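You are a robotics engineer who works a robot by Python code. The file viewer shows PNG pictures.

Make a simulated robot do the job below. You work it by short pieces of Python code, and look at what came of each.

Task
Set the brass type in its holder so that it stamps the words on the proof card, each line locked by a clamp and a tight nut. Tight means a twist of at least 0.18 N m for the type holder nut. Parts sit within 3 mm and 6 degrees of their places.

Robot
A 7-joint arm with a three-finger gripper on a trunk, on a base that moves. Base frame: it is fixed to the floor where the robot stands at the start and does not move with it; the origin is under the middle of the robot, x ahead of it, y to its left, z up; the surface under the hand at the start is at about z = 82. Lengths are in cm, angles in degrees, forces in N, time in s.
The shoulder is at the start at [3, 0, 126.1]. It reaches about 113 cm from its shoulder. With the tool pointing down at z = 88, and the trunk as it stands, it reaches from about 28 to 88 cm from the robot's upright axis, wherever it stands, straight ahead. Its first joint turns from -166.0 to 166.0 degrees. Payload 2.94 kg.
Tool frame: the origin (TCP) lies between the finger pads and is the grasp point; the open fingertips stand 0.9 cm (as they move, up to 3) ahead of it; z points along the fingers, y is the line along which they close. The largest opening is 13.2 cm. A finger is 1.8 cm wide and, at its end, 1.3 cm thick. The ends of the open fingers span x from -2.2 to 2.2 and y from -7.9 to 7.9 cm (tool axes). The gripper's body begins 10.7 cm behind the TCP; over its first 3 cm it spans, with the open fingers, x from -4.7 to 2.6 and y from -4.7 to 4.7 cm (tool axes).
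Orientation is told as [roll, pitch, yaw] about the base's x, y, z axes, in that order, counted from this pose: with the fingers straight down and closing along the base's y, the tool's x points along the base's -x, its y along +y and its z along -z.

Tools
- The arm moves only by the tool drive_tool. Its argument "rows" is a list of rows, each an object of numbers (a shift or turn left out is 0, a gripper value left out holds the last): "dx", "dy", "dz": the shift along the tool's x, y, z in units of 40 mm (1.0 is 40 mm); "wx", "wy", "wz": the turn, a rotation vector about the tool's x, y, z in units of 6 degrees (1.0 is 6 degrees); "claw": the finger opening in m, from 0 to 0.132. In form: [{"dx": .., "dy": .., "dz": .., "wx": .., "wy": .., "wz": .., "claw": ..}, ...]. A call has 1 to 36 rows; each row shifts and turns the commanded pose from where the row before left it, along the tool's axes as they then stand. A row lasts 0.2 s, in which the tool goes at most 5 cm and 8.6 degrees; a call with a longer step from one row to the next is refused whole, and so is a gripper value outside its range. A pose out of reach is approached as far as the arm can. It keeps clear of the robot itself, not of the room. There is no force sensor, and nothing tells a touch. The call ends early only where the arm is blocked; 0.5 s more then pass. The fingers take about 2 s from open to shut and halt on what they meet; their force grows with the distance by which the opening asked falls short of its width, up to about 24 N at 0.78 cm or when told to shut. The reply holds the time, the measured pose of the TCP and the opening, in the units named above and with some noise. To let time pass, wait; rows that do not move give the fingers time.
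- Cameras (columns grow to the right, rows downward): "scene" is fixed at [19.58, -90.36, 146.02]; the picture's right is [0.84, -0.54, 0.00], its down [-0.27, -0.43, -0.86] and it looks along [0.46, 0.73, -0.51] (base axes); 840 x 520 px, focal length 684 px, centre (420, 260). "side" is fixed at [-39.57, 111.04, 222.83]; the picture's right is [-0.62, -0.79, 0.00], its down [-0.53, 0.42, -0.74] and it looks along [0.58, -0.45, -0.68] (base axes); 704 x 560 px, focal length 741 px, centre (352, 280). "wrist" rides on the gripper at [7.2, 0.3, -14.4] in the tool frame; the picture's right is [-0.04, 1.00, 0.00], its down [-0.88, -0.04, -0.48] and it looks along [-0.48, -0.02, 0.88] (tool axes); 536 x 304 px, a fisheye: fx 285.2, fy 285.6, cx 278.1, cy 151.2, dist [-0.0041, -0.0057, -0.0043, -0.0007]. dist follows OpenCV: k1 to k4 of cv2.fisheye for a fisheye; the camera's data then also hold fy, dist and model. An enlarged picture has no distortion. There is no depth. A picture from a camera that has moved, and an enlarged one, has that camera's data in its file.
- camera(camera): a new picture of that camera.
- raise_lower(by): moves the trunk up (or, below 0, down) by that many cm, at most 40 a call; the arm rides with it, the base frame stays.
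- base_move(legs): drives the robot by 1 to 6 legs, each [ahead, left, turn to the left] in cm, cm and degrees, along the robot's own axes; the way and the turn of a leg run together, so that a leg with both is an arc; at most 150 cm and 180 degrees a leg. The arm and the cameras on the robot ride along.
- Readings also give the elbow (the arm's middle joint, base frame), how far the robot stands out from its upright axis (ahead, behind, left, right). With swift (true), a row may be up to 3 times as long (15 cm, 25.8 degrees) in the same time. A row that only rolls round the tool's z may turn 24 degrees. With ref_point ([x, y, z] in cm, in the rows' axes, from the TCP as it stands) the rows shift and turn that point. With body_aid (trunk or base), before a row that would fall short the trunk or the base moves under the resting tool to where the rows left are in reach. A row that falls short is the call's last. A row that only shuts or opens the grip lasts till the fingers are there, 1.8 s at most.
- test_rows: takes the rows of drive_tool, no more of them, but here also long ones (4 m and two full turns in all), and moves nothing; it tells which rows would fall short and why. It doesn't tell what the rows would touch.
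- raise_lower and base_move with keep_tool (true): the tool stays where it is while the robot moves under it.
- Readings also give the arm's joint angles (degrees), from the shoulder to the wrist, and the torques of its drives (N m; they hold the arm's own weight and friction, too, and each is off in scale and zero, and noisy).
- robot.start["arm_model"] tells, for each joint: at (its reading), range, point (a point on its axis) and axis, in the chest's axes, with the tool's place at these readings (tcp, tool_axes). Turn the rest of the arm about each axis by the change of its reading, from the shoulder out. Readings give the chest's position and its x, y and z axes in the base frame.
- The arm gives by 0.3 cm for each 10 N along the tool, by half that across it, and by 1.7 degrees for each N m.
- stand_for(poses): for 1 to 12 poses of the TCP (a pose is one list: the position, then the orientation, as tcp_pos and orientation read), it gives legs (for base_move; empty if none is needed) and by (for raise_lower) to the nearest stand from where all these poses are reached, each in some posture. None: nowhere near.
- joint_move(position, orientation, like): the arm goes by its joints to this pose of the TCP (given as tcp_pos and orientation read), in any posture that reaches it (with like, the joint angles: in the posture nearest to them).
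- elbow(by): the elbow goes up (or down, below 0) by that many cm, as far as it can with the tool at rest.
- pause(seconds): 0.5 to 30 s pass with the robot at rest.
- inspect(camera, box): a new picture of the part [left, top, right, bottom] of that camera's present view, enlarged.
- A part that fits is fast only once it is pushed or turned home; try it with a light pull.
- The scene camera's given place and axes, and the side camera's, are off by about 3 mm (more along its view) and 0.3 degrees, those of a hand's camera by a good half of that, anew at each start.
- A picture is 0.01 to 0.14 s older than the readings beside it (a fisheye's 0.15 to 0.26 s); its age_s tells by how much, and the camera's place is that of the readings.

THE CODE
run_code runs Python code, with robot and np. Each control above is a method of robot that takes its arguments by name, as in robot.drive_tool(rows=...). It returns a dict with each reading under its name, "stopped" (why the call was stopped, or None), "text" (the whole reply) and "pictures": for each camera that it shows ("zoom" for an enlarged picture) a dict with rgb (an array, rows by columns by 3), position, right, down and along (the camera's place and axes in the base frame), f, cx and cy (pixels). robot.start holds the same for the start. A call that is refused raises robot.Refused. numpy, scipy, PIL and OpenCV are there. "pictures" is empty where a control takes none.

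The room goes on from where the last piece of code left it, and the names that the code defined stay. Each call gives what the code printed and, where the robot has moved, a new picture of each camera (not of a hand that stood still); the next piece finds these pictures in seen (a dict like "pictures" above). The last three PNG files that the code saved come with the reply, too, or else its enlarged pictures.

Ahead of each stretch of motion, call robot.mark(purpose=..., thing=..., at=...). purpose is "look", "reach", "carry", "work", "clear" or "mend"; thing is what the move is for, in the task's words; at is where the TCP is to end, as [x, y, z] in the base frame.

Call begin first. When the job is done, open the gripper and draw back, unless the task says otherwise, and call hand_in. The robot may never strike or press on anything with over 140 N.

Request:
begin()

```text
The code runs in /workdir/runs/start0.
time_s: 0.0
tcp_pos: [49.5, -2.94, 108.63]
orientation: [0.1, 0.1, 0.0]
gripper_width: 13.18
joint angles: [3.8, 4.5, 26.9, 109.8, 0.0, 38.7, -3.8]
joint torques: [1.03, -15.7, -24.91, -7.65, 0.21, -0.2, 0.1]
elbow: [20.11, -1.05, 165.32]
trunk travel left (down, up): [-32.5, 21.5]
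robot x, y, heading: [-0.22, -0.02, -0.2]
stands out: [55.0, 27.0, 27.5, 27.0]
chest position: [0.5, 0.05, 125.96]
chest axes: [[1.0, 0.0, -0.0038], [0.0, 1.0, -0.0007], [0.0038, 0.0007, 1.0]]
at 0 s; pictures: scene, wrist, side
```

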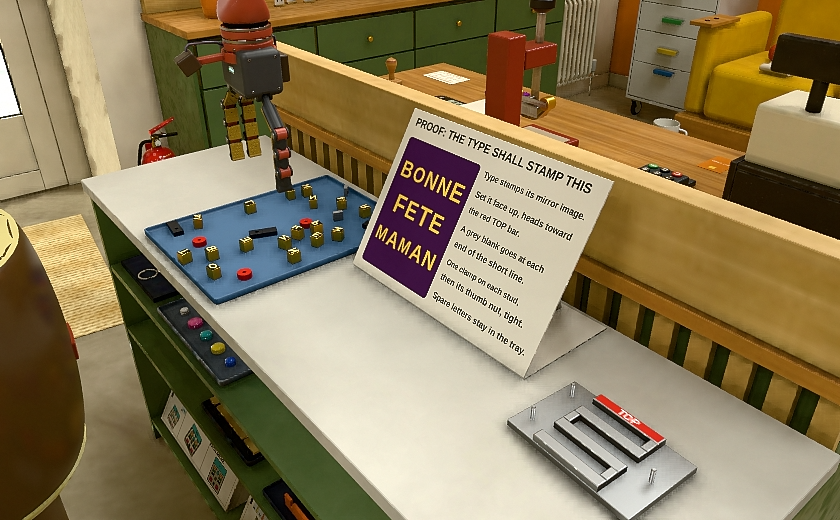

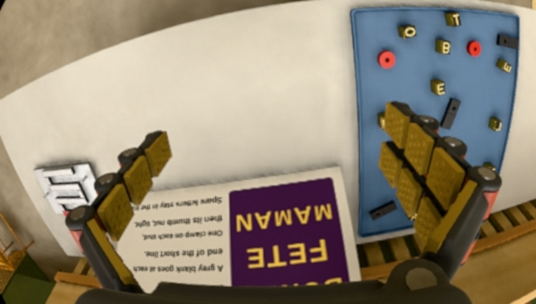

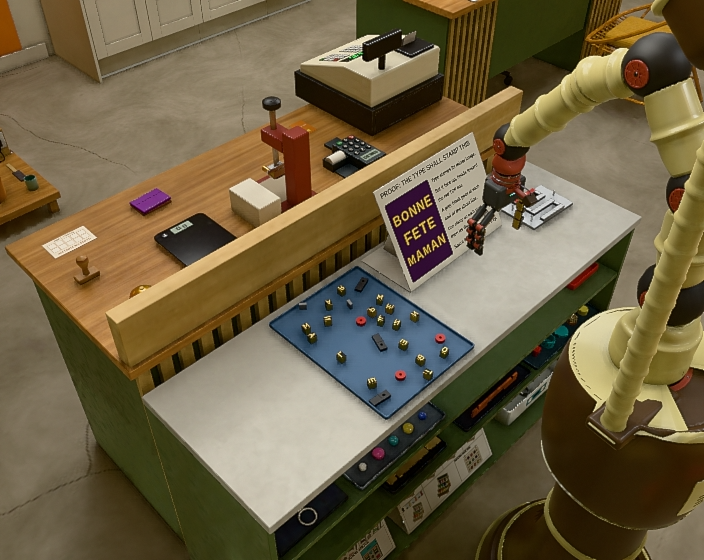

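```python
print(robot.start.keys())
print(robot.start['arm_model'])
from PIL import Image
def save(p,name):
    Image.fromarray(np.asarray(p['rgb']).astype('uint8')).save(name)
r=robot.inspect(camera='scene',box=[490,370,710,520]); z=r['pictures']['zoom']; print(r['text']); print({k:v for k,v in z.items() if k!='rgb'}, z['rgb'].shape)
save(z,'a.png')
r=robot.inspect(camera='scene',box=[140,165,380,315]); z=r['pictures']['zoom'];save(z,'b.png')
r=robot.inspect(camera='side',box=[260,255,480,425]); z=r['pictures']['zoom'];save(z,'c.png')
for k,p in robot.start['pictures'].items(): print(k,{k:v for k,v in p.items() if k!='rgb'})
```

```text
dict_keys(['stopped', 'text', 'time_s', 'tcp_pos', 'orientation', 'gripper_width', 'joint angles', 'joint torques', 'elbow', 'trunk travel left (down, up)', 'robot x, y, heading', 'stands out', 'chest position', 'chest axes', 'pictures', 'arm_model'])
{'at': [3.78, 4.49, 26.94, 109.76, 0.01, 38.66, -3.79], 'range': [[-164.0, 164.0], [-84.0, 118.0], [-26.0, 95.0], [2.0, 147.0], [-164.0, 164.0], [-115.0, 115.0], [-172.0, 172.0]], 'point': [[2.59, -0.08, -17.68], [2.52, -0.09, 0.12], [4.18, -0.22, 22.42], [19.29, -1.24, 39.39], [30.81, -1.99, 31.74], [48.45, -3.14, 9.94], [48.5, -3.13, 2.94]], 'axis': [[0.0038, 0.0007, -1.0], [0.0659, 0.9978, 0.001], [0.0659, 0.9978, 0.001], [0.0659, 0.9978, 0.001], [0.6285, -0.0408, -0.7768], [0.0661, 0.9978, 0.0011], [0.0066, 0.0007, -1.0]], 'slides': [False, False, False, False, False, False, False], 'tcp': [48.63, -3.12, -16.86], 'tool_axes': [[-1.0, 0.0, -0.0066], [0.0, 1.0, 0.0007], [0.0066, 0.0007, -1.0]]}
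3.47 times; it has an f, cx and cy of its own
{'position': array([ 19.58, -90.36, 146.02]), 'right': array([ 0.844 , -0.5363,  0.    ]), 'down': array([-0.2721, -0.4282, -0.8618]), 'along': array([ 0.4622,  0.7273, -0.5073]), 'f': 2369.8, 'cx': -204.0, 'cy': -381.3, 'age_s': 0.078} (520, 840, 3)
scene {'position': array([ 19.58, -90.36, 146.02]), 'right': array([ 0.844 , -0.5363,  0.    ]), 'down': array([-0.2721, -0.4282, -0.8618]), 'along': array([ 0.4622,  0.7273, -0.5073]), 'f': 683.6, 'cx': 420.0, 'cy': 260.0, 'age_s': 0.078}
wrist {'position': array([ 42.2 ,  -2.73, 123.  ]), 'right': array([ 0.0433,  0.9991, -0.    ]), 'down': array([ 0.8797, -0.0381,  0.474 ]), 'along': array([ 0.4736, -0.0206, -0.8805]), 'f': 285.2, 'cx': 278.1, 'cy': 151.2, 'fy': 285.6, 'dist': array([-0.0041, -0.0057, -0.0043, -0.0007]), 'model': 'fisheye', 'age_s': 0.199}
side {'position': array([-39.57, 111.04, 222.83]), 'right': array([-0.617, -0.787,  0.   ]), 'down': array([-0.5322,  0.4172, -0.7366]), 'along': array([ 0.5797, -0.4545, -0.6763]), 'f': 741.3, 'cx': 352.0, 'cy': 280.0, 'age_s': 0.05}
at 0 s; pictures: a.png, b.png, c.png
```

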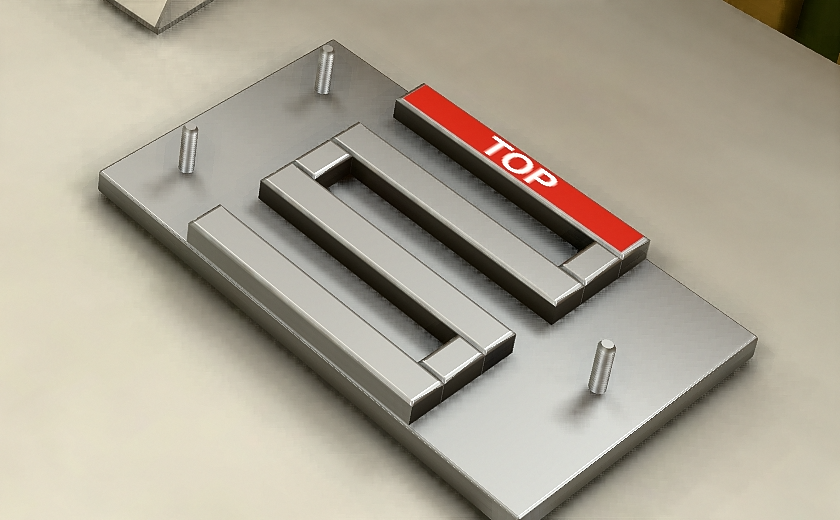

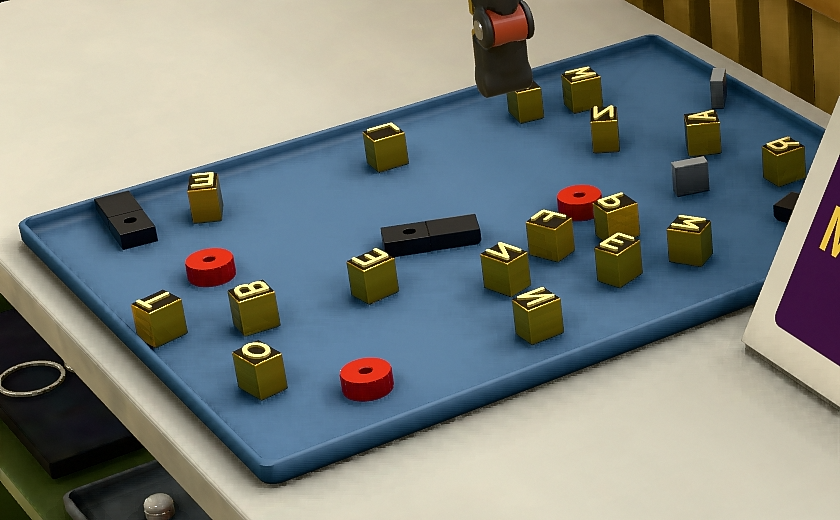

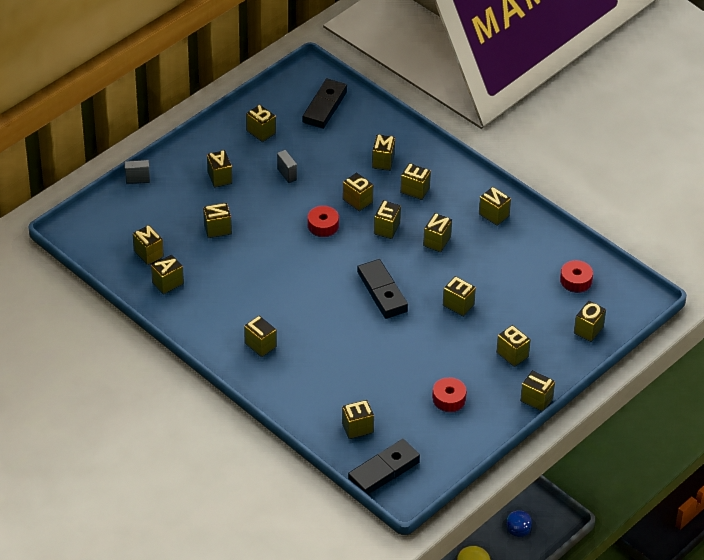

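```python
Z={}
def zoom(cam,box,name):
    r=robot.inspect(camera=cam,box=box); z=r['pictures']['zoom']; Z[name]=z; save(z,name+'.png'); return z
zoom('scene',[345,100,625,380],'card')
zoom('side',[490,175,590,245],'hs')
zoom('wrist',[340,0,536,250],'wt')
```

```text
at 0 s; pictures: card.png, hs.png, wt.png
```

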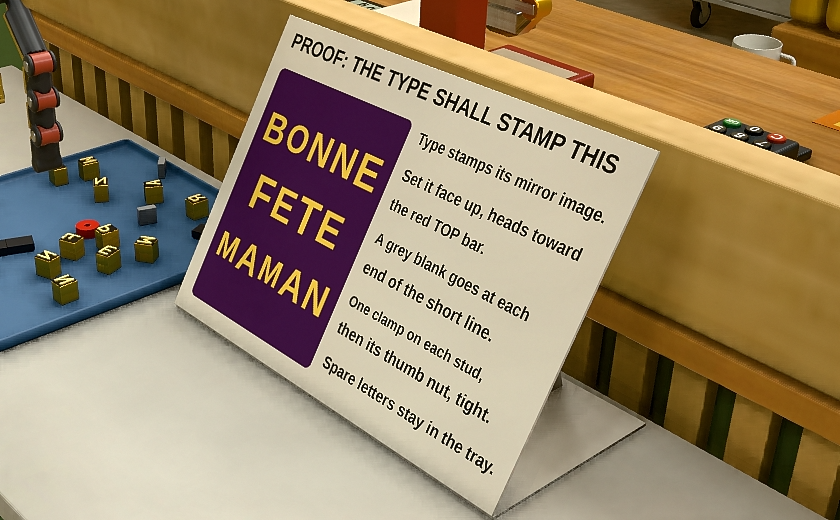

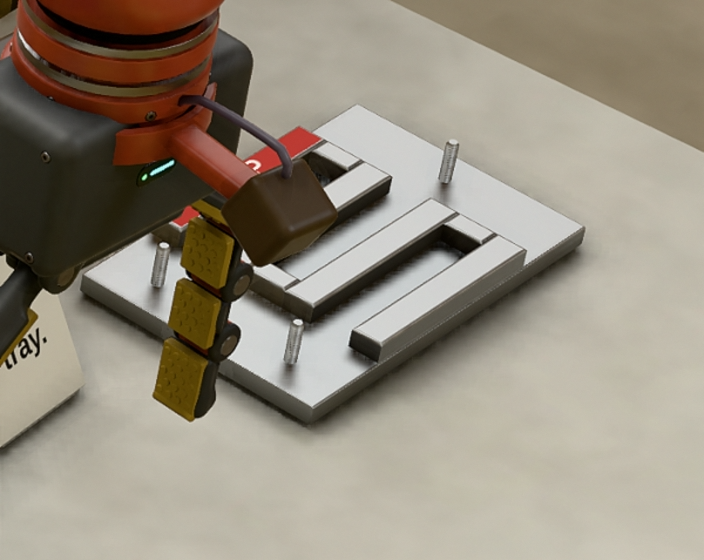

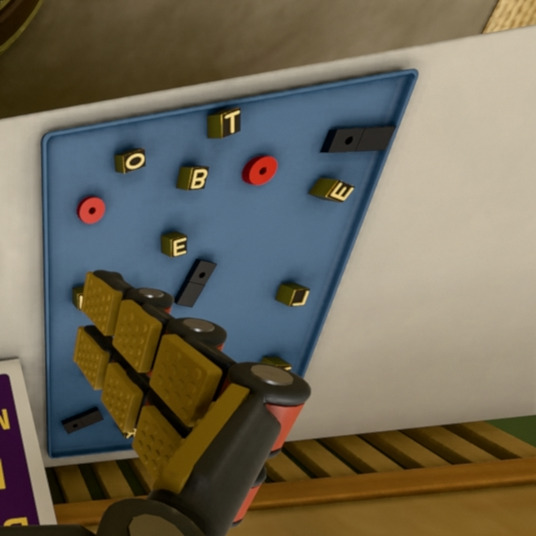

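```python
zoom('side',[325,262,425,342],'s1')
zoom('side',[355,320,465,410],'s2')
zoom('side',[285,275,385,375],'s3')
```

```text
at 0 s; pictures: s1.png, s2.png, s3.png
```

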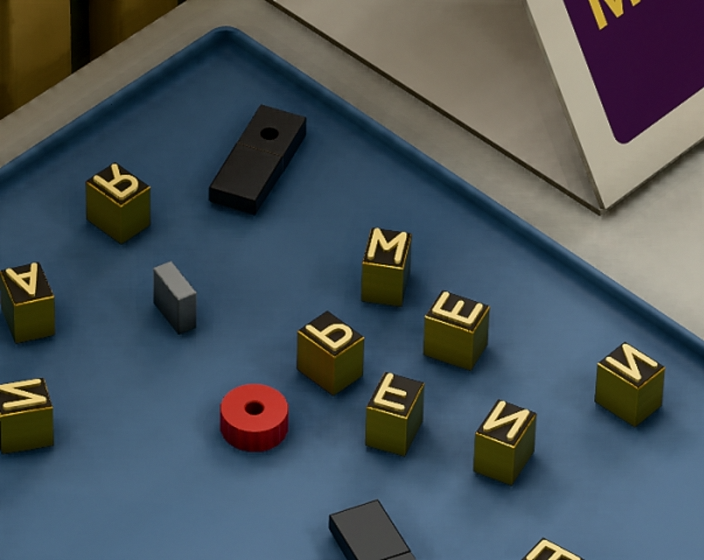

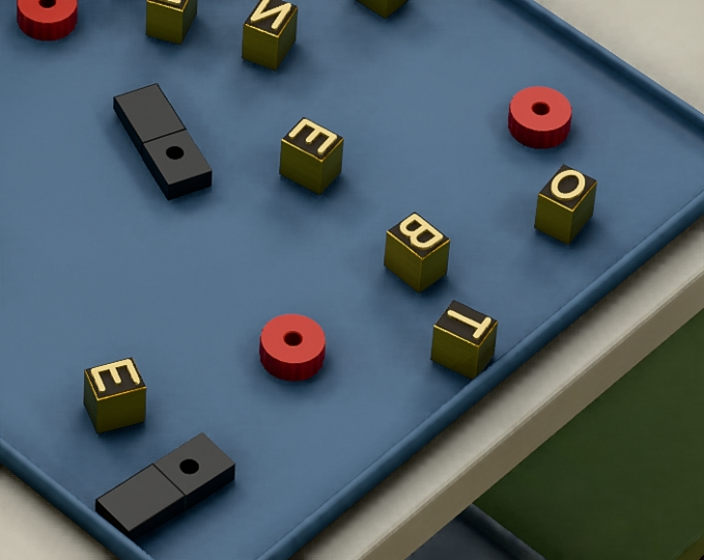

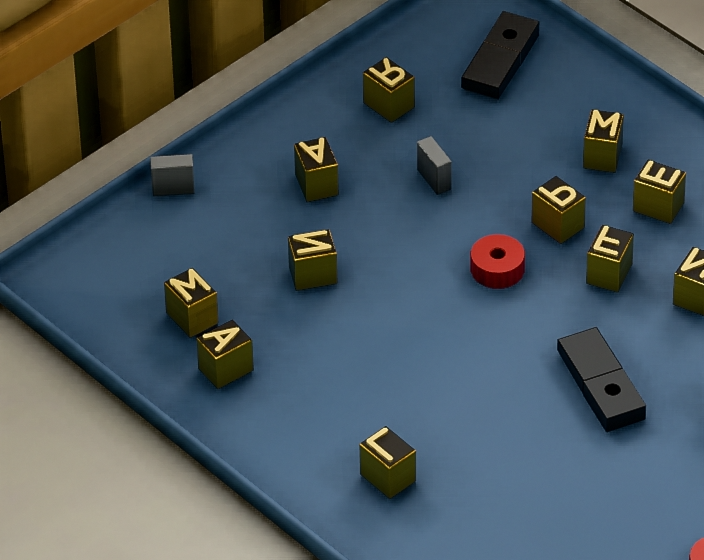

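```python
zoom('scene',[250,175,380,260],'c1')
zoom('scene',[150,205,280,290],'c2')
zoom('scene',[500,375,640,465],'h1')
```

```text
at 0 s; pictures: c1.png, c2.png, h1.png
```

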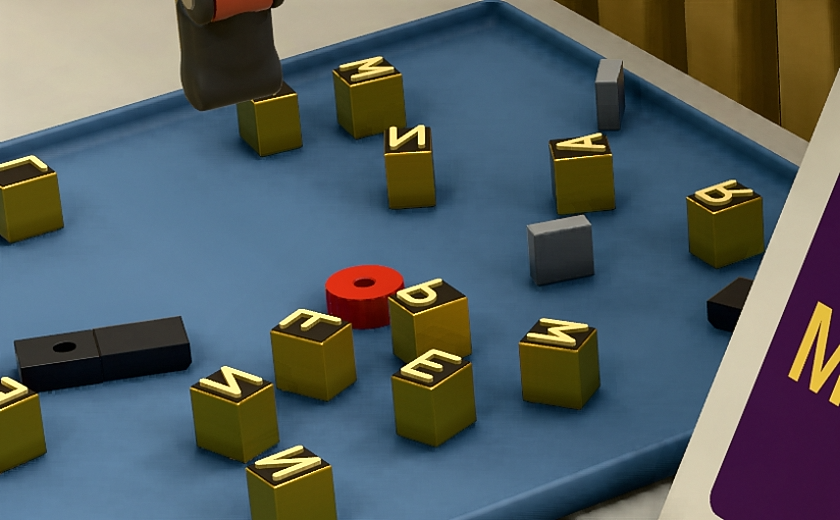

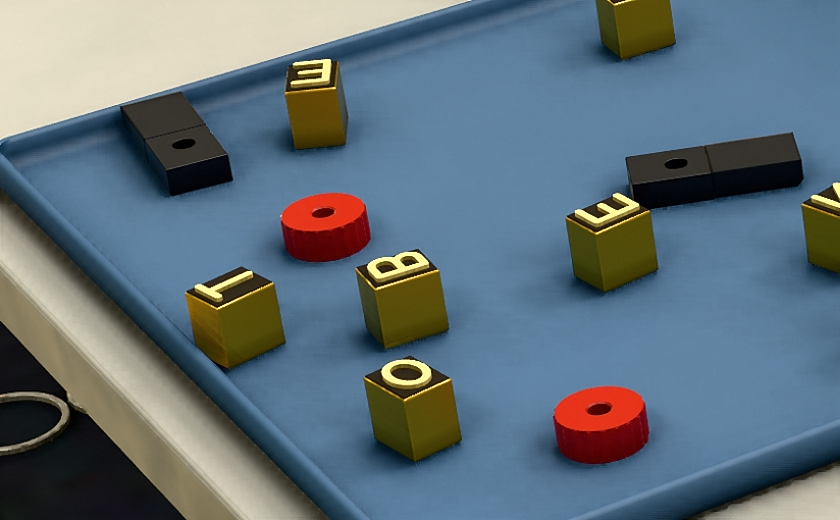

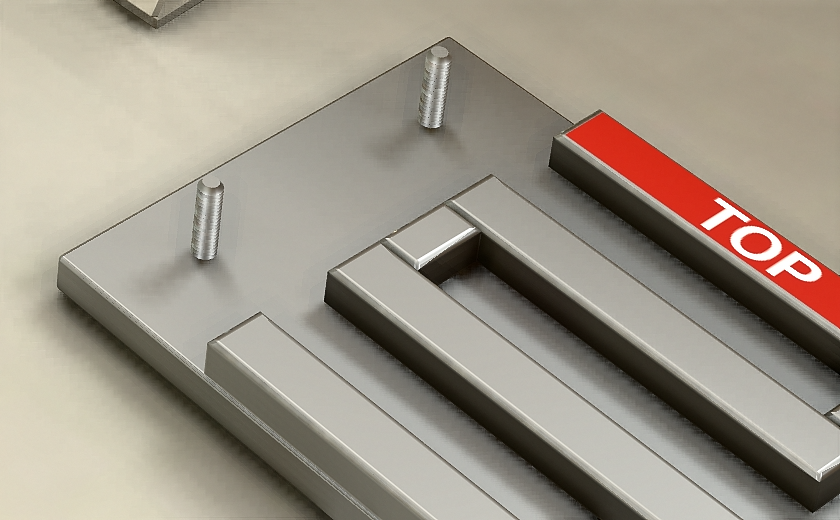

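```python
import cv2
from scipy.spatial.transform import Rotation as Rot
from scipy.optimize import least_squares
np.set_printoptions(precision=2,suppress=True,linewidth=150)
zoom('scene',[490,370,710,520],'h0')
def ray(p,u,v):
    if isinstance(p,str): p=Z[p]
    if p.get('model')=='fisheye':
        K=np.array([[p['f'],0,p['cx']],[0,p['fy'],p['cy']],[0,0,1.]])
        x,y=cv2.fisheye.undistortPoints(np.array([[[u,v]]],float),K,np.array(p['dist']))[0,0]
    else: x=(u-p['cx'])/p['f']; y=(v-p['cy'])/p['f']
    d=np.array(p['right'])*x+np.array(p['down'])*y+np.array(p['along'])
    return np.array(p['position'],float),d/np.linalg.norm(d)
def proj(p,X):
    if isinstance(p,str): p=Z[p]
    X=np.atleast_2d(X)-p['position']
    c=np.stack([X@p['right'],X@p['down'],X@p['along']],1)
    if p.get('model')=='fisheye':
        r=np.hypot(c[:,0],c[:,1]); th=np.arctan2(r,c[:,2]); k=p['dist']
        td=th*(1+k[0]*th**2+k[1]*th**4+k[2]*th**6+k[3]*th**8)
        return np.stack([p['f']*td*c[:,0]/r+p['cx'],p['fy']*td*c[:,1]/r+p['cy']],1)
    return np.stack([p['f']*c[:,0]/c[:,2]+p['cx'],p['f']*c[:,1]/c[:,2]+p['cy']],1)
def onz(p,u,v,z):
    o,d=ray(p,u,v); return o+d*(z-o[2])/d[2]
def tri(*obs):
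    A=np.zeros((3,3));b=np.zeros(3);rs=[ray(*o) for o in obs]
    for o,d in rs:
        M=np.eye(3)-np.outer(d,d);A+=M;b+=M@o
    X=np.linalg.solve(A,b)
    return X,[round(float(np.linalg.norm(np.cross(X-o,d))),2) for o,d in rs]
pairs={'nut1':[('s1',255,408),('c1',365,283)],'nut2':[('s2',293,339),('c2',323,212)],'nut3':[('s2',540,108),('c2',599,409)],
'clA':[('s2',175,153),('c2',676,163)],'clB':[('s2',189,467),('c2',184,144)],
'st1':[('h1',439,51),('hs',163,245)],'st3':[('h1',210,181),('hs',297,322)],'st2':[('h0',607,343),('hs',452,142)],
'pl_nl':[('h1',62,256),('hs',312,408)],'pl_fl':[('h1',449,37),('hs',81,277)],'pl_fr':[('h0',757,337),('hs',357,104)],
'O':[('s2',567,185),('c2',406,374)],'B':[('s2',418,233),('c2',398,264)]}
for k,v in pairs.items(): print(k,*tri(*v))
```

```text
nut1 [66.   25.07 83.23] [0.23, 0.23]
nut2 [45.62 29.   83.2 ] [0.25, 0.25]
nut3 [48.71 12.91 83.26] [0.21, 0.21]
clA [56.12 26.31 83.14] [0.23, 0.23]
clB [43.3  36.22 83.07] [0.28, 0.28]
st1 [ 74.77 -41.79  85.13] [0.06, 0.06]
st3 [ 67.44 -42.27  85.11] [0.06, 0.06]
st2 [ 72.15 -57.79  85.14] [0.14, 0.14]
pl_nl [ 64.69 -40.65  82.93] [0.09, 0.09]
pl_fl [ 77.34 -39.75  82.86] [0.1, 0.1]
pl_fr [ 78.55 -59.26  83.03] [0.15, 0.15]
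O [44.18 15.78 84.44] [0.22, 0.22]
B [45.99 22.21 84.43] [0.21, 0.21]
at 0 s; pictures: h0.png
```

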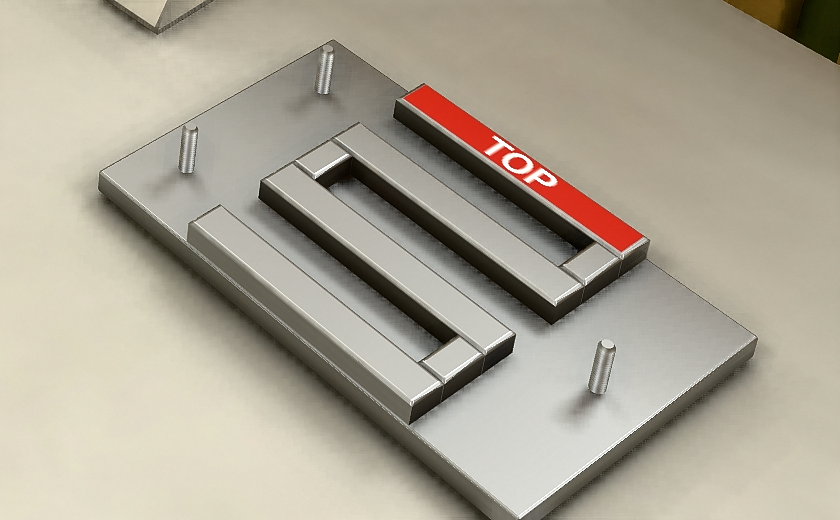

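```python
def rect(p,z,x0,x1,y0,y1,s=60,ang=0,org=(0,0)):
    # top view: up = +x', left = +y' ; frame rotated by ang about org
    if isinstance(p,str): p=Z[p]
    H=int(round((x1-x0)*s));W=int(round((y1-y0)*s))
    xx=x1-(np.arange(H)+.5)/s; yy=y1-(np.arange(W)+.5)/s
    X,Y=np.meshgrid(xx,yy,indexing='ij'); c,sn=np.cos(np.radians(ang)),np.sin(np.radians(ang))
    P=np.stack([org[0]+c*X-sn*Y,org[1]+sn*X+c*Y,np.full_like(X,z)],-1).reshape(-1,3)
    uv=proj(p,P).reshape(H,W,2).astype(np.float32)-0.5
    return cv2.remap(np.asarray(p['rgb']).astype('uint8'),uv[...,0],uv[...,1],cv2.INTER_CUBIC)
def grid(im,x0,x1,y0,y1,s,step=1,col=(0,255,255)):
    im=im.copy()
    for x in np.arange(np.ceil(x0/step)*step,x1,step):
        r=int(round((x1-x)*s)); cv2.line(im,(0,r),(8,r),col,1); cv2.putText(im,'%g'%x,(10,r+4),0,.4,col,1)
    for y in np.arange(np.ceil(y0/step)*step,y1,step):
        c=int(round((y1-y)*s)); cv2.line(im,(c,0),(c,8),col,1); cv2.putText(im,'%g'%y,(c-8,20),0,.4,col,1)
    return im
zoom('side',[266,260,480,425],'sT')
im=rect('sT',84.3,38,82,4,42,s=28)
Image.fromarray(grid(im,38,82,4,42,28,2)).save('a.png')
zoom('scene',[580,385,700,475],'h2');zoom('scene',[560,430,700,520],'h3')
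```

```text
at 0 s; pictures: a.png, h2.png, h3.png
```

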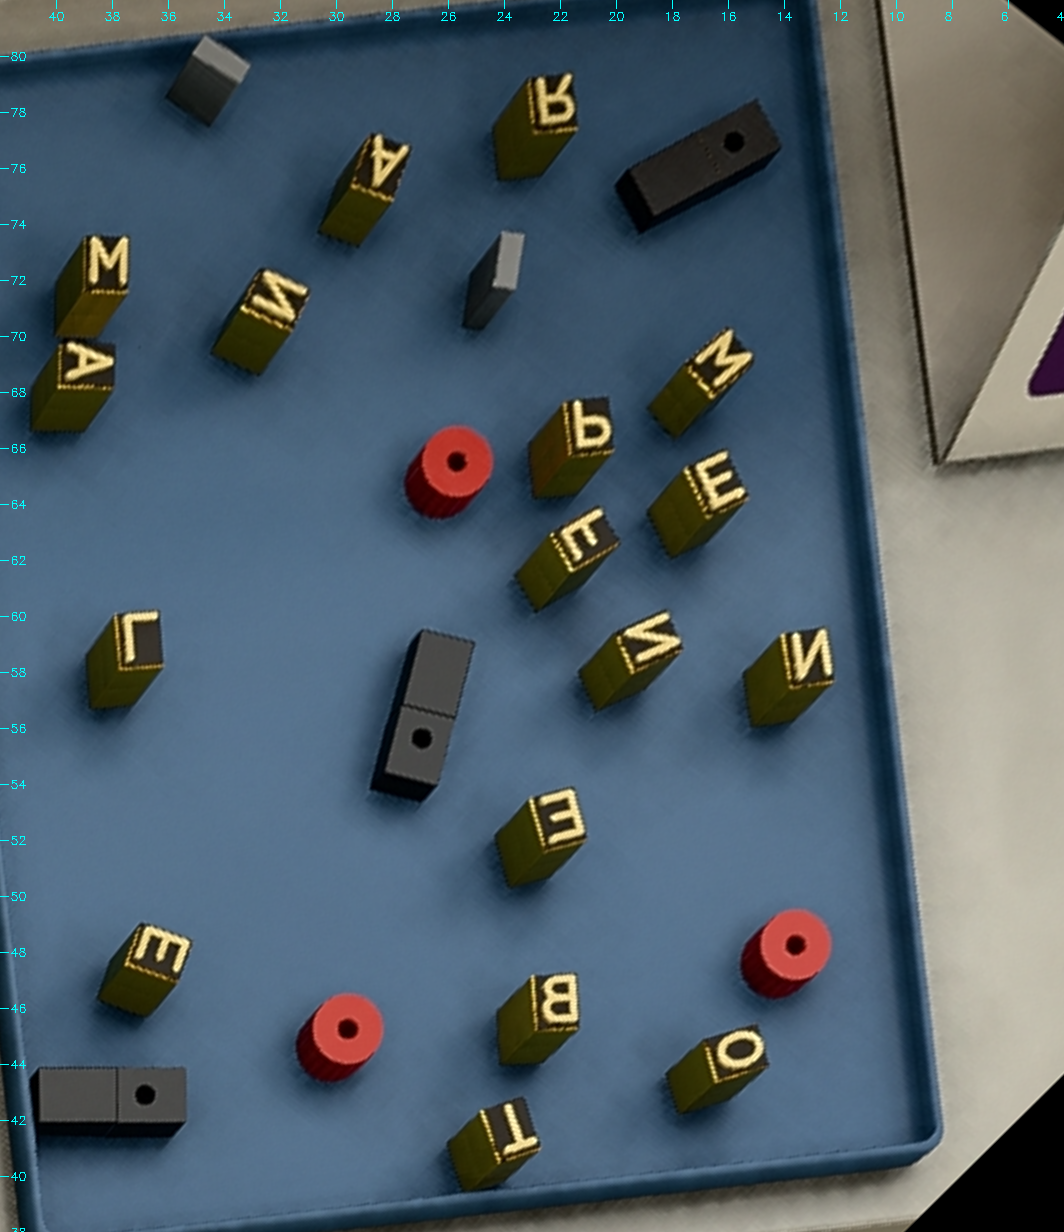

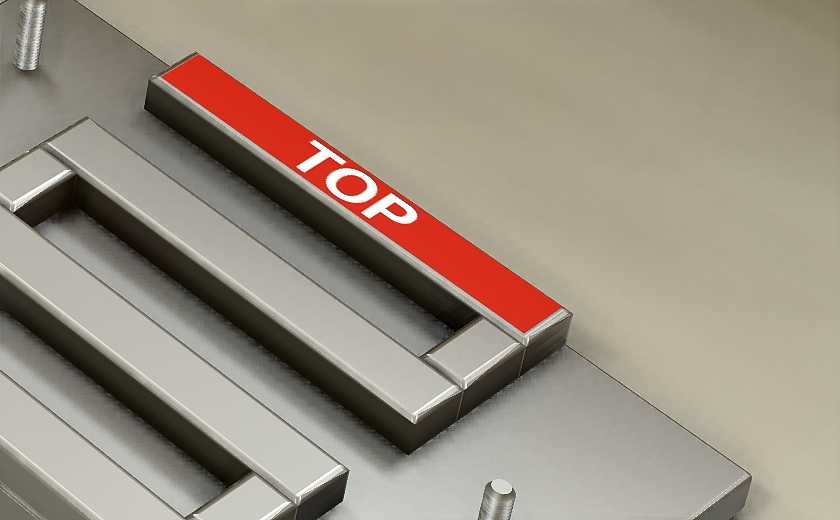

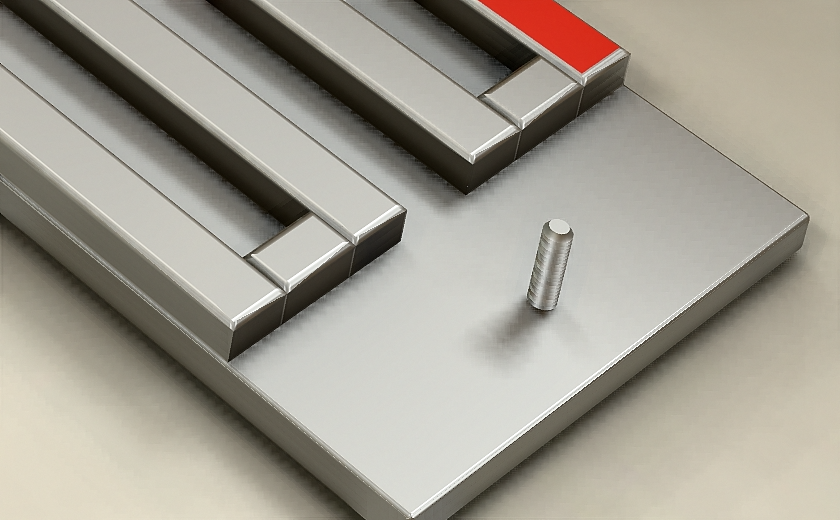

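```python
ang=3.75; org=np.array([71.6,-49.95])
def toH(P,ang=ang,org=org):
    c,s=np.cos(np.radians(ang)),np.sin(np.radians(ang)); d=P[:2]-org
    return np.array([c*d[0]+s*d[1],-s*d[0]+c*d[1],P[2]])
zp=82.95
for n,(p,u,v) in dict(r4a=('h3',228,361),r4b=('h3',282,324),r3a=('h3',349,277),r3b=('h3',401,241),r2a=('h3',468,194),r2b=('h3',514,160),r1a=('h3',577,118),r1b=('h3',625,85),
   pfr=('h3',808,215),pnr=('h3',413,517),pnl=('h1',62,256),pfl=('h1',449,37),r1l=('h1',549,166),r3l=('h1',324,302),r4l=('h1',205,374),st2=('h3',542,301),st1=('h1',431,122),st3=('h1',204,254)).items():
    print(n,toH(onz(p,u,v,zp)))
for zz in (83.75,83.85,83.95):
  print(zz,[toH(onz(*a,zz))[:2] for a in [('h3',232,328),('h3',406,211),('h3',630,54),('h1',326,273)]])
for zz in (85.0,85.15,85.3):
  print(zz,[toH(onz(*a,zz))[:2] for a in [('h3',559,226),('h1',439,51),('h1',210,181)]])
im=rect('h0',83.9,-7,7,-10.5,10.5,s=55,ang=ang,org=org)
Image.fromarray(grid(im,-7,7,-10.5,10.5,55,1)).save('a.png')
```

```text
r4a [-6.04 -5.12 82.95]
r4b [-4.44 -5.13 82.95]
r3a [-2.4  -5.13 82.95]
r3b [-0.78 -5.13 82.95]
r2a [ 1.37 -5.13 82.95]
r2b [ 2.91 -5.1  82.95]
r1a [ 4.97 -5.14 82.95]
r1b [ 6.6  -5.15 82.95]
pfr [ 6.61 -9.67 82.95]
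pnr [-6.06 -9.73 82.95]
pnl [-6.19  9.75 82.95]
pfl [ 6.44  9.78 82.95]
r1l [ 4.93  5.27 82.95]
r3l [-2.47  5.24 82.95]
r4l [-6.15  5.23 82.95]
st2 [ 0.27 -7.85 82.95]
st1 [ 3.84  7.93 82.95]
st3 [-3.57  7.91 82.95]
83.75 [array([-5.96, -5.01]), array([-0.74, -5.08]), array([ 6.67, -5.05]), array([-2.45,  5.32])]
83.85 [array([-6.04, -5.06]), array([-0.83, -5.13]), array([ 6.57, -5.1 ]), array([-2.53,  5.25])]
83.95 [array([-6.12, -5.12]), array([-0.91, -5.18]), array([ 6.47, -5.15]), array([-2.62,  5.18])]
85.0 [array([ 0.34, -7.78]), array([3.9 , 8.05]), array([-3.49,  8.04])]
85.15 [array([ 0.21, -7.85]), array([3.76, 7.94]), array([-3.62,  7.93])]
85.3 [array([ 0.07, -7.93]), array([3.62, 7.83]), array([-3.74,  7.82])]
at 0 s; pictures: a.png
```

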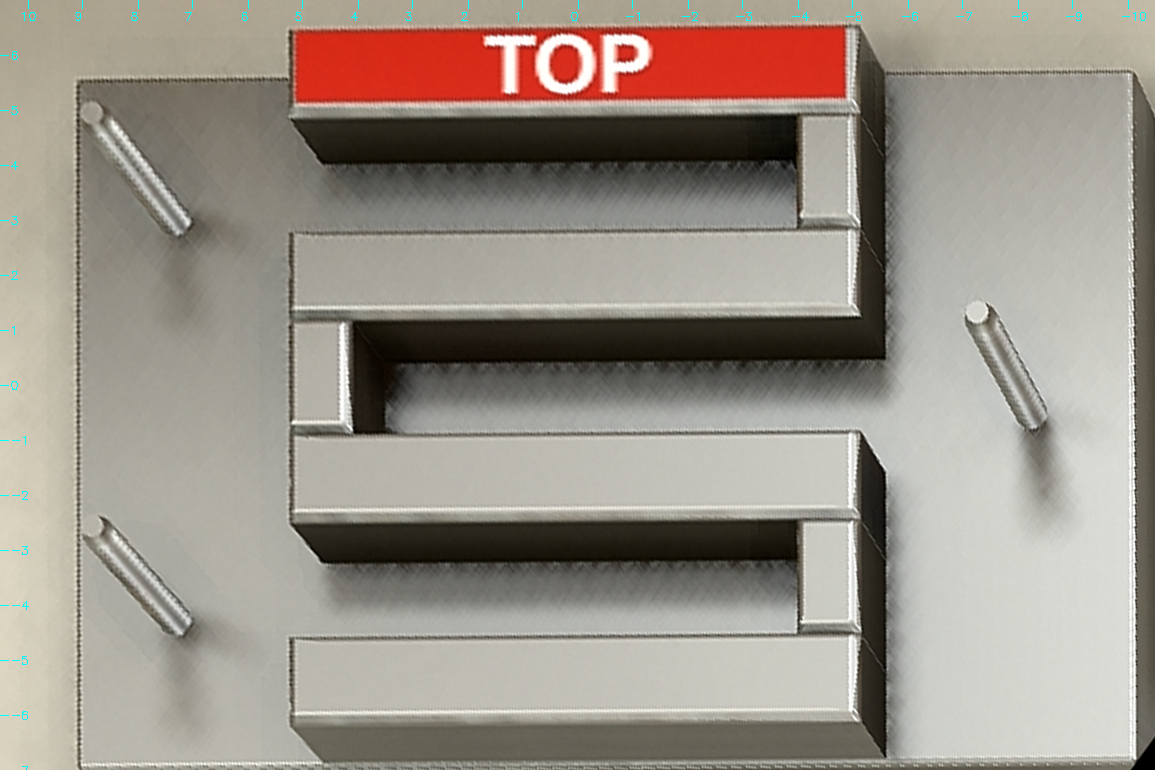

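```python
zoom('side',[350,120,550,300],'cs')
zoom('scene',[165,60,325,200],'g0')
zoom('side',[455,130,555,265],'g1')
```

```text
at 0 s; pictures: cs.png, g0.png, g1.png
```

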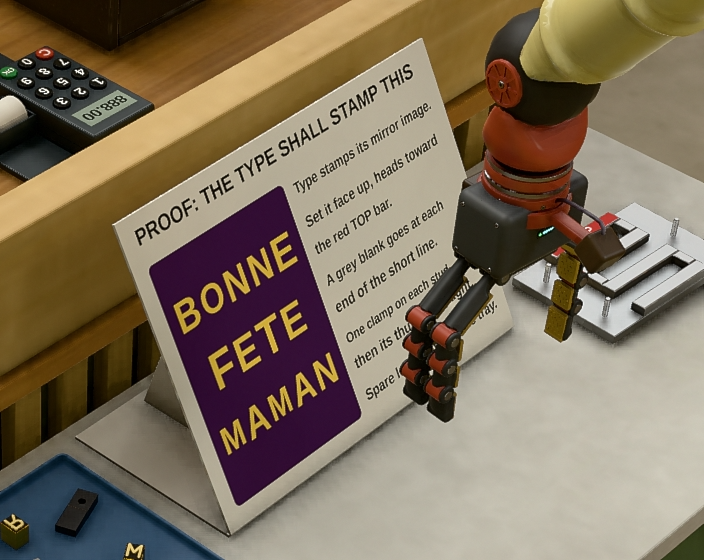

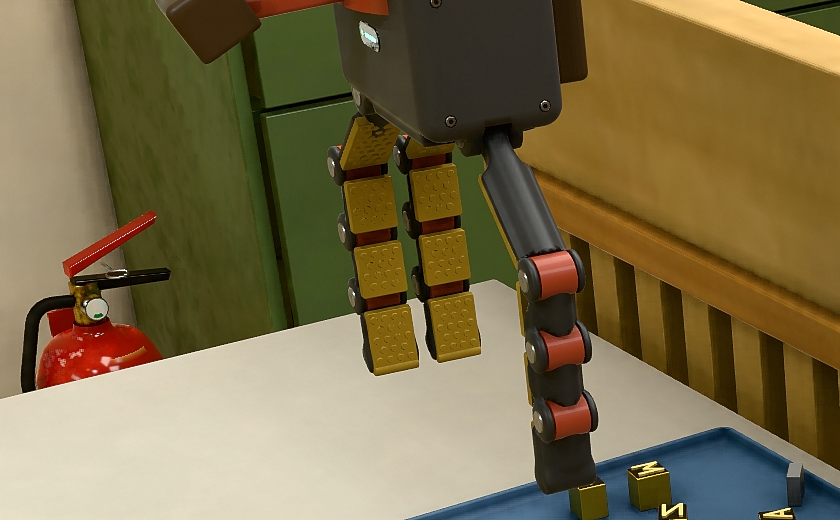

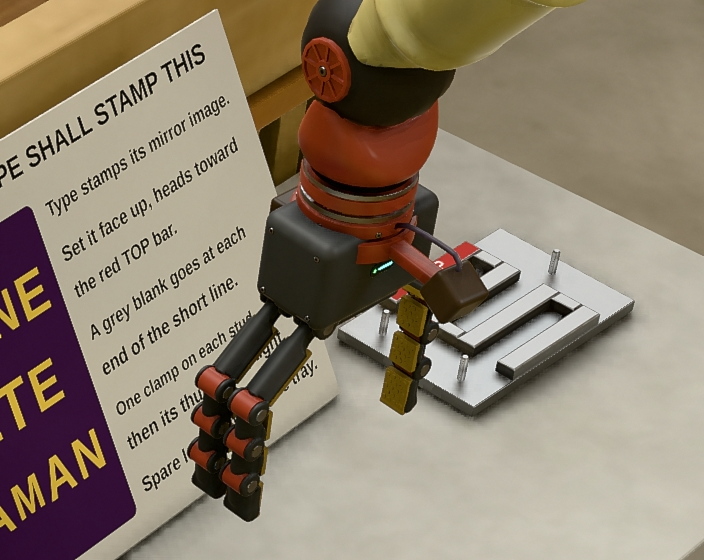

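```python
for k,v in {'TL':[('card',290,15),('cs',113,222)],'TR':[('card',659,151),('cs',421,38)],'BL':[('card',175,305),('cs',229,534)],'BR':[('card',493,517),('cs',512,328)]}.items(): print(k,*tri(*v))
Z['S0']=robot.start['pictures']['scene'];Z['D0']=robot.start['pictures']['side'];Z['W0']=robot.start['pictures']['wrist']
print('counter',onz('D0',271,530,82),onz('D0',641,216,82),onz('D0',143,397,82),onz('S0',82,180,82),onz('S0',400,510,82))
print('wall top',tri(('D0',108,310),('D0',108,310.01))[0] if 0 else '', onz('D0',120,320,100),onz('D0',522,92,100))
print('cam body',tri(('g0',210,62),('g1',450,320)))
poses=[[80,34,86,0,0,60],[76.5,16,85.5,0,0,0],[41.5,24,86,0,0,0],[72.2,-57.8,86,0,0,0],[76,-53,86,0,0,94],[76,-53,95,0,0,-86]]
print(robot.stand_for(poses=poses))
```

```text
TL [ 81.74   8.76 108.37] [0.31, 0.31]
TR [ 87.09 -32.79 108.39] [0.03, 0.03]
BL [67.04  6.8  82.09] [0.27, 0.27]
BR [ 72.46 -34.74  82.04] [0.09, 0.09]
counter [31.65 76.35 82.  ] [ 48.95 -72.23  82.  ] [79.42 81.41 82.  ] [31.67 73.86 82.  ] [ 45.89 -44.72  82.  ]
wall top  [ 88.07  79.19 100.  ] [104.26 -74.85 100.  ]
cam body (array([ 41.02,  -2.53, 122.37]), [0.07, 0.07])
{'stopped': None, 'text': 'legs: [[7.5, -7.5, 0.0]]\nby: -10.0', 'legs': [[7.5, -7.5, 0.0]], 'by': -10.0, 'pictures': {}}
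at 0 s; pictures: scene, wrist, side
```

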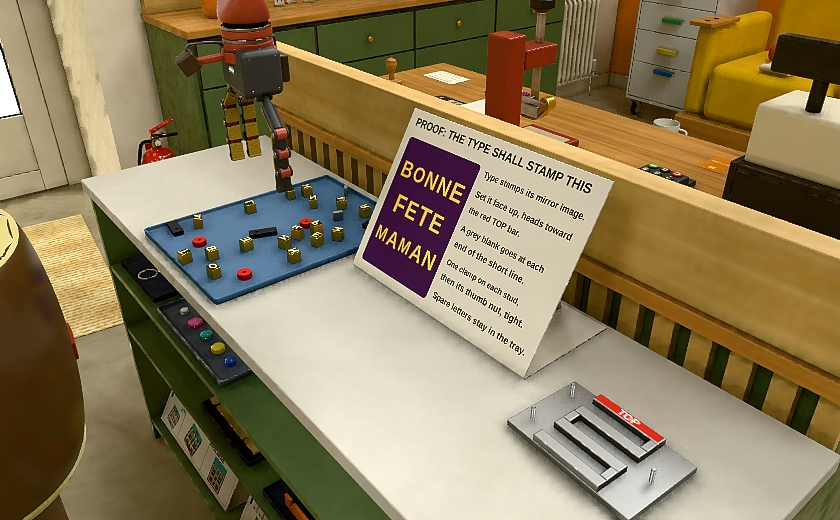

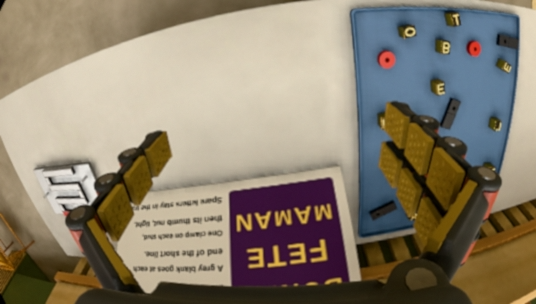

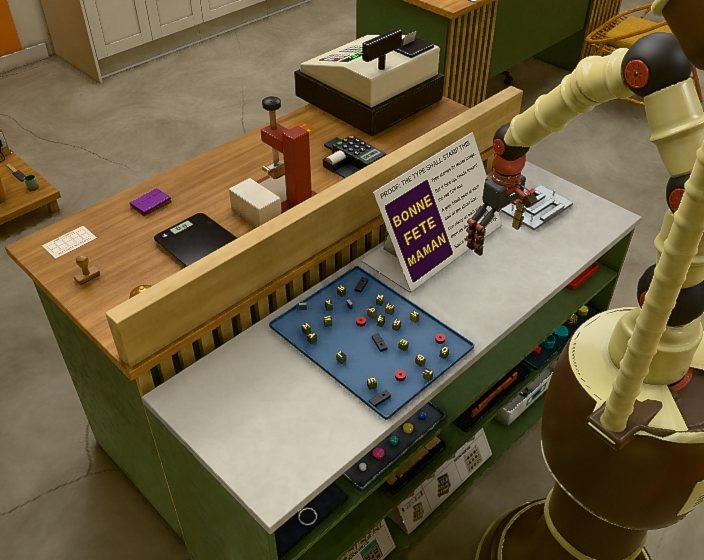

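```python
from scipy.ndimage import map_coordinates, gaussian_filter
# piece: x,y,head direction (deg)
T0={'B':(46.4,22.1,0),'O':(44.6,15.6,-70),'T':(41.7,23.7,-160),'E1':(52.9,22.0,10),'E2':(48.1,36.1,70),'E3':(64.8,16.2,20),
'N1':(59.3,18.7,-60),'N2':(58.5,13.2,5),'N3':(71.5,32.0,60),'F':(62.9,20.9,-60),'M1':(69.2,16.1,-40),'M2':(72.6,38.2,0),
'A1':(69.0,38.9,90),'A2':(76.3,28.2,165),'P':(66.8,21.0,185),'R':(78.4,22.3,185),'L':(59.2,37.0,0)}
def R2(a): c,s=np.cos(np.radians(a)),np.sin(np.radians(a)); return np.array([[c,-s],[s,c]])
def boxpts(x,y,a,d,w,z0,z1):
    q=np.array([[d/2,w/2],[d/2,-w/2],[-d/2,-w/2],[-d/2,w/2]])@R2(a).T+[x,y]
    return np.vstack([np.c_[q,[z0]*4],np.c_[q,[z1]*4]])
BE=[(0,1),(1,2),(2,3),(3,0),(4,5),(5,6),(6,7),(7,4),(0,4),(1,5),(2,6),(3,7)]
def sil_edges(uv):
    h=cv2.convexHull(uv.astype(np.float32),returnPoints=False).ravel()
    return [(h[i],h[(i+1)%len(h)]) for i in range(len(h))]
def blue(p):
    if '_blue' not in p:
        im=np.asarray(p['rgb']).astype(float)
        p['_blue']=gaussian_filter((im[...,2]-im[...,0])/(im[...,2]+im[...,0]+25),0.8)
    return p['_blue']
def samp(F,uv): return map_coordinates(F,[uv[...,1]-.5,uv[...,0]-.5],order=1,mode='nearest')
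def find_edges(p,P,r,F=None,skip_top=False,n=9,thr=0.12):
    F=blue(p) if F is None else F
    uv=proj(p,P); c=uv.mean(0); out=[]; H,W=F.shape
    for i,j in sil_edges(uv):
        if skip_top and i>=4 and j>=4: continue
        e=uv[j]-uv[i]; L=np.linalg.norm(e)
        if L<6: continue
        nn=np.array([e[1],-e[0]])/L
        if nn@(uv[i]-c)<0: nn=-nn
        for t in np.linspace(.15,.85,n):
            q=uv[i]+t*e; s=np.arange(-r,r+.01,.25); pts=q+s[:,None]*nn
            if pts.min()<3 or pts[:,0].max()>W-3 or pts[:,1].max()>H-3: continue
            g=samp(F,pts+nn*1.2)-samp(F,pts-nn*1.2); k=g.argmax()
            if g[k]>thr and 0<k<len(s)-1: out.append((i,j,pts[k]))
    return out
def edge_res(p,P,E):
    if not E: return np.zeros(0)
    uv=proj(p,P); I=np.array([e[0] for e in E]);J=np.array([e[1] for e in E]);Q=np.array([e[2] for e in E])
    e=uv[J]-uv[I]; d=Q-uv[I]
    return (e[:,0]*d[:,1]-e[:,1]*d[:,0])/np.linalg.norm(e,axis=1)
def draw(p,boxes,col=(255,0,255),im=None,sc=1):
    if isinstance(p,str): p=Z[p]
    if im is None: im=cv2.resize(np.asarray(p['rgb']).astype('uint8'),None,fx=sc,fy=sc,interpolation=cv2.INTER_CUBIC)
    for P in boxes:
        uv=(proj(p,P)*sc-.5)*16
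        if np.abs(uv).max()>1e6: continue
        for i,j in BE: cv2.line(im,tuple(int(v) for v in uv[i]),tuple(int(v) for v in uv[j]),col,1,cv2.LINE_AA,4)
    return im
def zoom_at(cam,X,half,name=None,base=None):
    b=base or {'scene':Z['S0'],'side':Z['D0']}[cam]
    u,v=proj(b,X)[0]; H,W=b['rgb'].shape[:2]; hw=half*W/H
    l=min(max(u-hw,0),W-2*hw);t=min(max(v-half,0),H-2*half)
    z=robot.inspect(camera=cam,box=[int(l),int(t),int(l+2*hw),int(t+2*half)])['pictures']['zoom']
    if name: Z[name]=z
    return z
fitS={}
for k,(x,y,a) in T0.items():
    p=zoom_at('side',[x,y,83.3],46,'sd_'+k); zoom_at('scene',[x,y,83.3],43,'sc_'+k)
    q=np.array([x,y,a,2.0,1.6,2.0])
    f=lambda q: boxpts(q[0],q[1],q[2],q[3],q[4],82.3,82.3+q[5])
    for r in (8,5,3,3):
        E=find_edges(p,f(q),r)
        s=least_squares(lambda q:np.r_[edge_res(p,f(q),E),(q[3:]-[2,1.6,2])*3],q,loss='soft_l1',f_scale=.5);q=s.x
    fitS[k]=q; print(k,q,len(E),round(np.median(np.abs(s.fun)),2))
B=[boxpts(q[0],q[1],q[2],q[3],q[4],82.3,82.3+q[5]) for q in fitS.values()]
Image.fromarray(draw('s1',B,sc=2)).save('a.png');Image.fromarray(draw('c1',B,sc=1)).save('b.png')
```

```text
B [46.16 22.19  3.39  1.93  1.52  2.1 ] 54 0.24
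O [ 44.36  15.75 -73.6    1.92   1.53   2.09] 54 0.22
T [  41.62   23.8  -161.97    1.94    1.51    2.1 ] 54 0.25
E1 [52.71 22.08 14.95  1.93  1.53  2.11] 54 0.2
E2 [47.94 36.32 70.22  1.91  1.57  2.09] 53 0.12
E3 [64.71 16.46 26.07  1.95  1.51  2.08] 54 0.23
N1 [ 59.08  18.85 -65.08   1.94   1.53   2.06] 54 0.06
N2 [58.47 13.17  8.14  1.92  1.55  2.09] 54 0.25
N3 [71.28 32.09 63.66  1.87  1.66  2.02] 54 0.23
F [ 62.75  21.14 -59.81   1.93   1.53   2.07] 53 0.2
M1 [ 69.08  16.33 -48.13   2.02   1.5    1.97] 53 0.25
M2 [72.51 38.22 -2.23  1.94  1.55  2.07] 54 0.23
A1 [68.9  38.91 87.39  1.92  1.58  2.05] 54 0.14
A2 [ 75.98  28.38 159.33   1.94   1.52   2.07] 53 0.23
P [ 66.72  21.   185.73   1.93   1.54   2.06] 54 0.17
R [ 78.26  22.29 186.13   1.94   1.52   2.05] 54 0.08
L [59.09 37.06  5.12  1.96  1.49  2.08] 54 0.22
at 0 s; pictures: a.png, b.png
```

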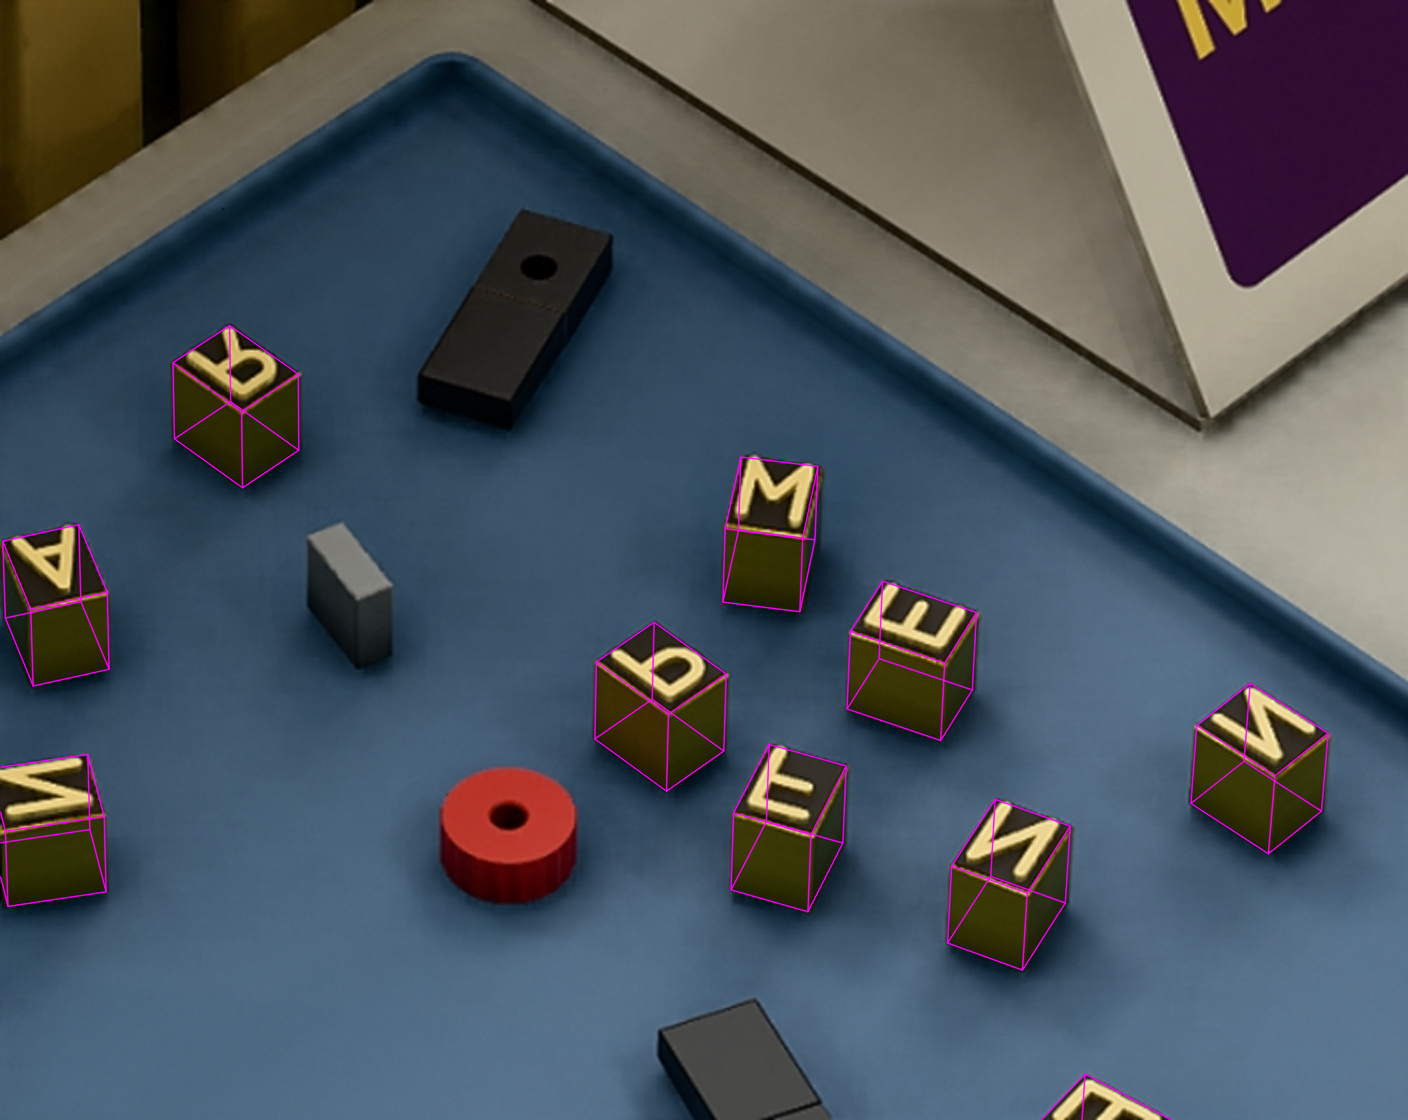

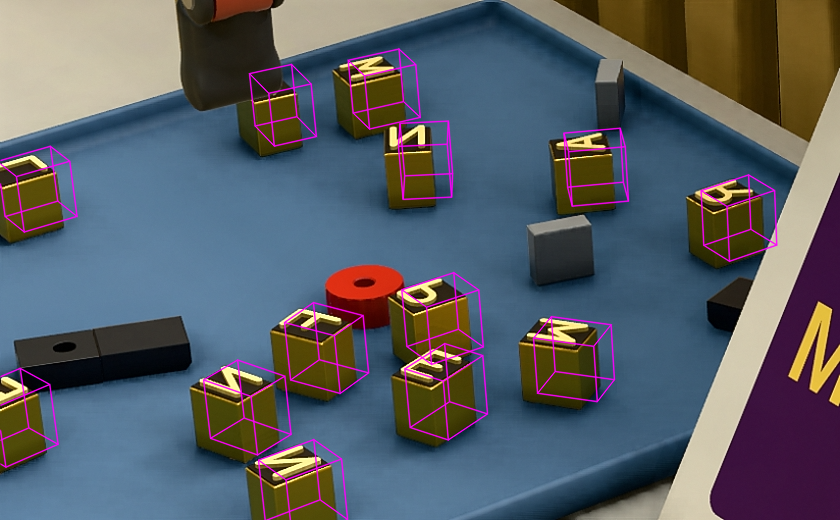

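```python
tiles=[]
for k,q in fitS.items():
    im=rect('sd_'+k,82.3+q[5]+.05,-1.4,1.4,-1.2,1.2,s=70,ang=q[2],org=q[:2]); cv2.putText(im,k,(2,14),0,.55,(255,255,255),1); tiles.append(im)
tiles.append(tiles[0]*0)
Image.fromarray(np.vstack([np.hstack(tiles[i:i+6]) for i in (0,6,12)])).save('a.png')
for i in range(3):
    r=robot.camera(camera='wrist'); print(r['text'], r['pictures']['wrist']['position'],r['pictures']['wrist']['along'], list(r.keys()))
zoom('wrist',[60,100,230,260],'wf1');zoom('wrist',[360,80,530,260],'wf2')
```

```text
taken [ 42.2   -2.73 123.  ] [ 0.47 -0.02 -0.88] ['stopped', 'text', 'taken', 'pictures']
taken [ 42.2   -2.73 123.  ] [ 0.47 -0.02 -0.88] ['stopped', 'text', 'taken', 'pictures']
taken [ 42.2   -2.73 123.  ] [ 0.47 -0.02 -0.88] ['stopped', 'text', 'taken', 'pictures']
at 0 s; pictures: a.png, wf1.png, wf2.png
```

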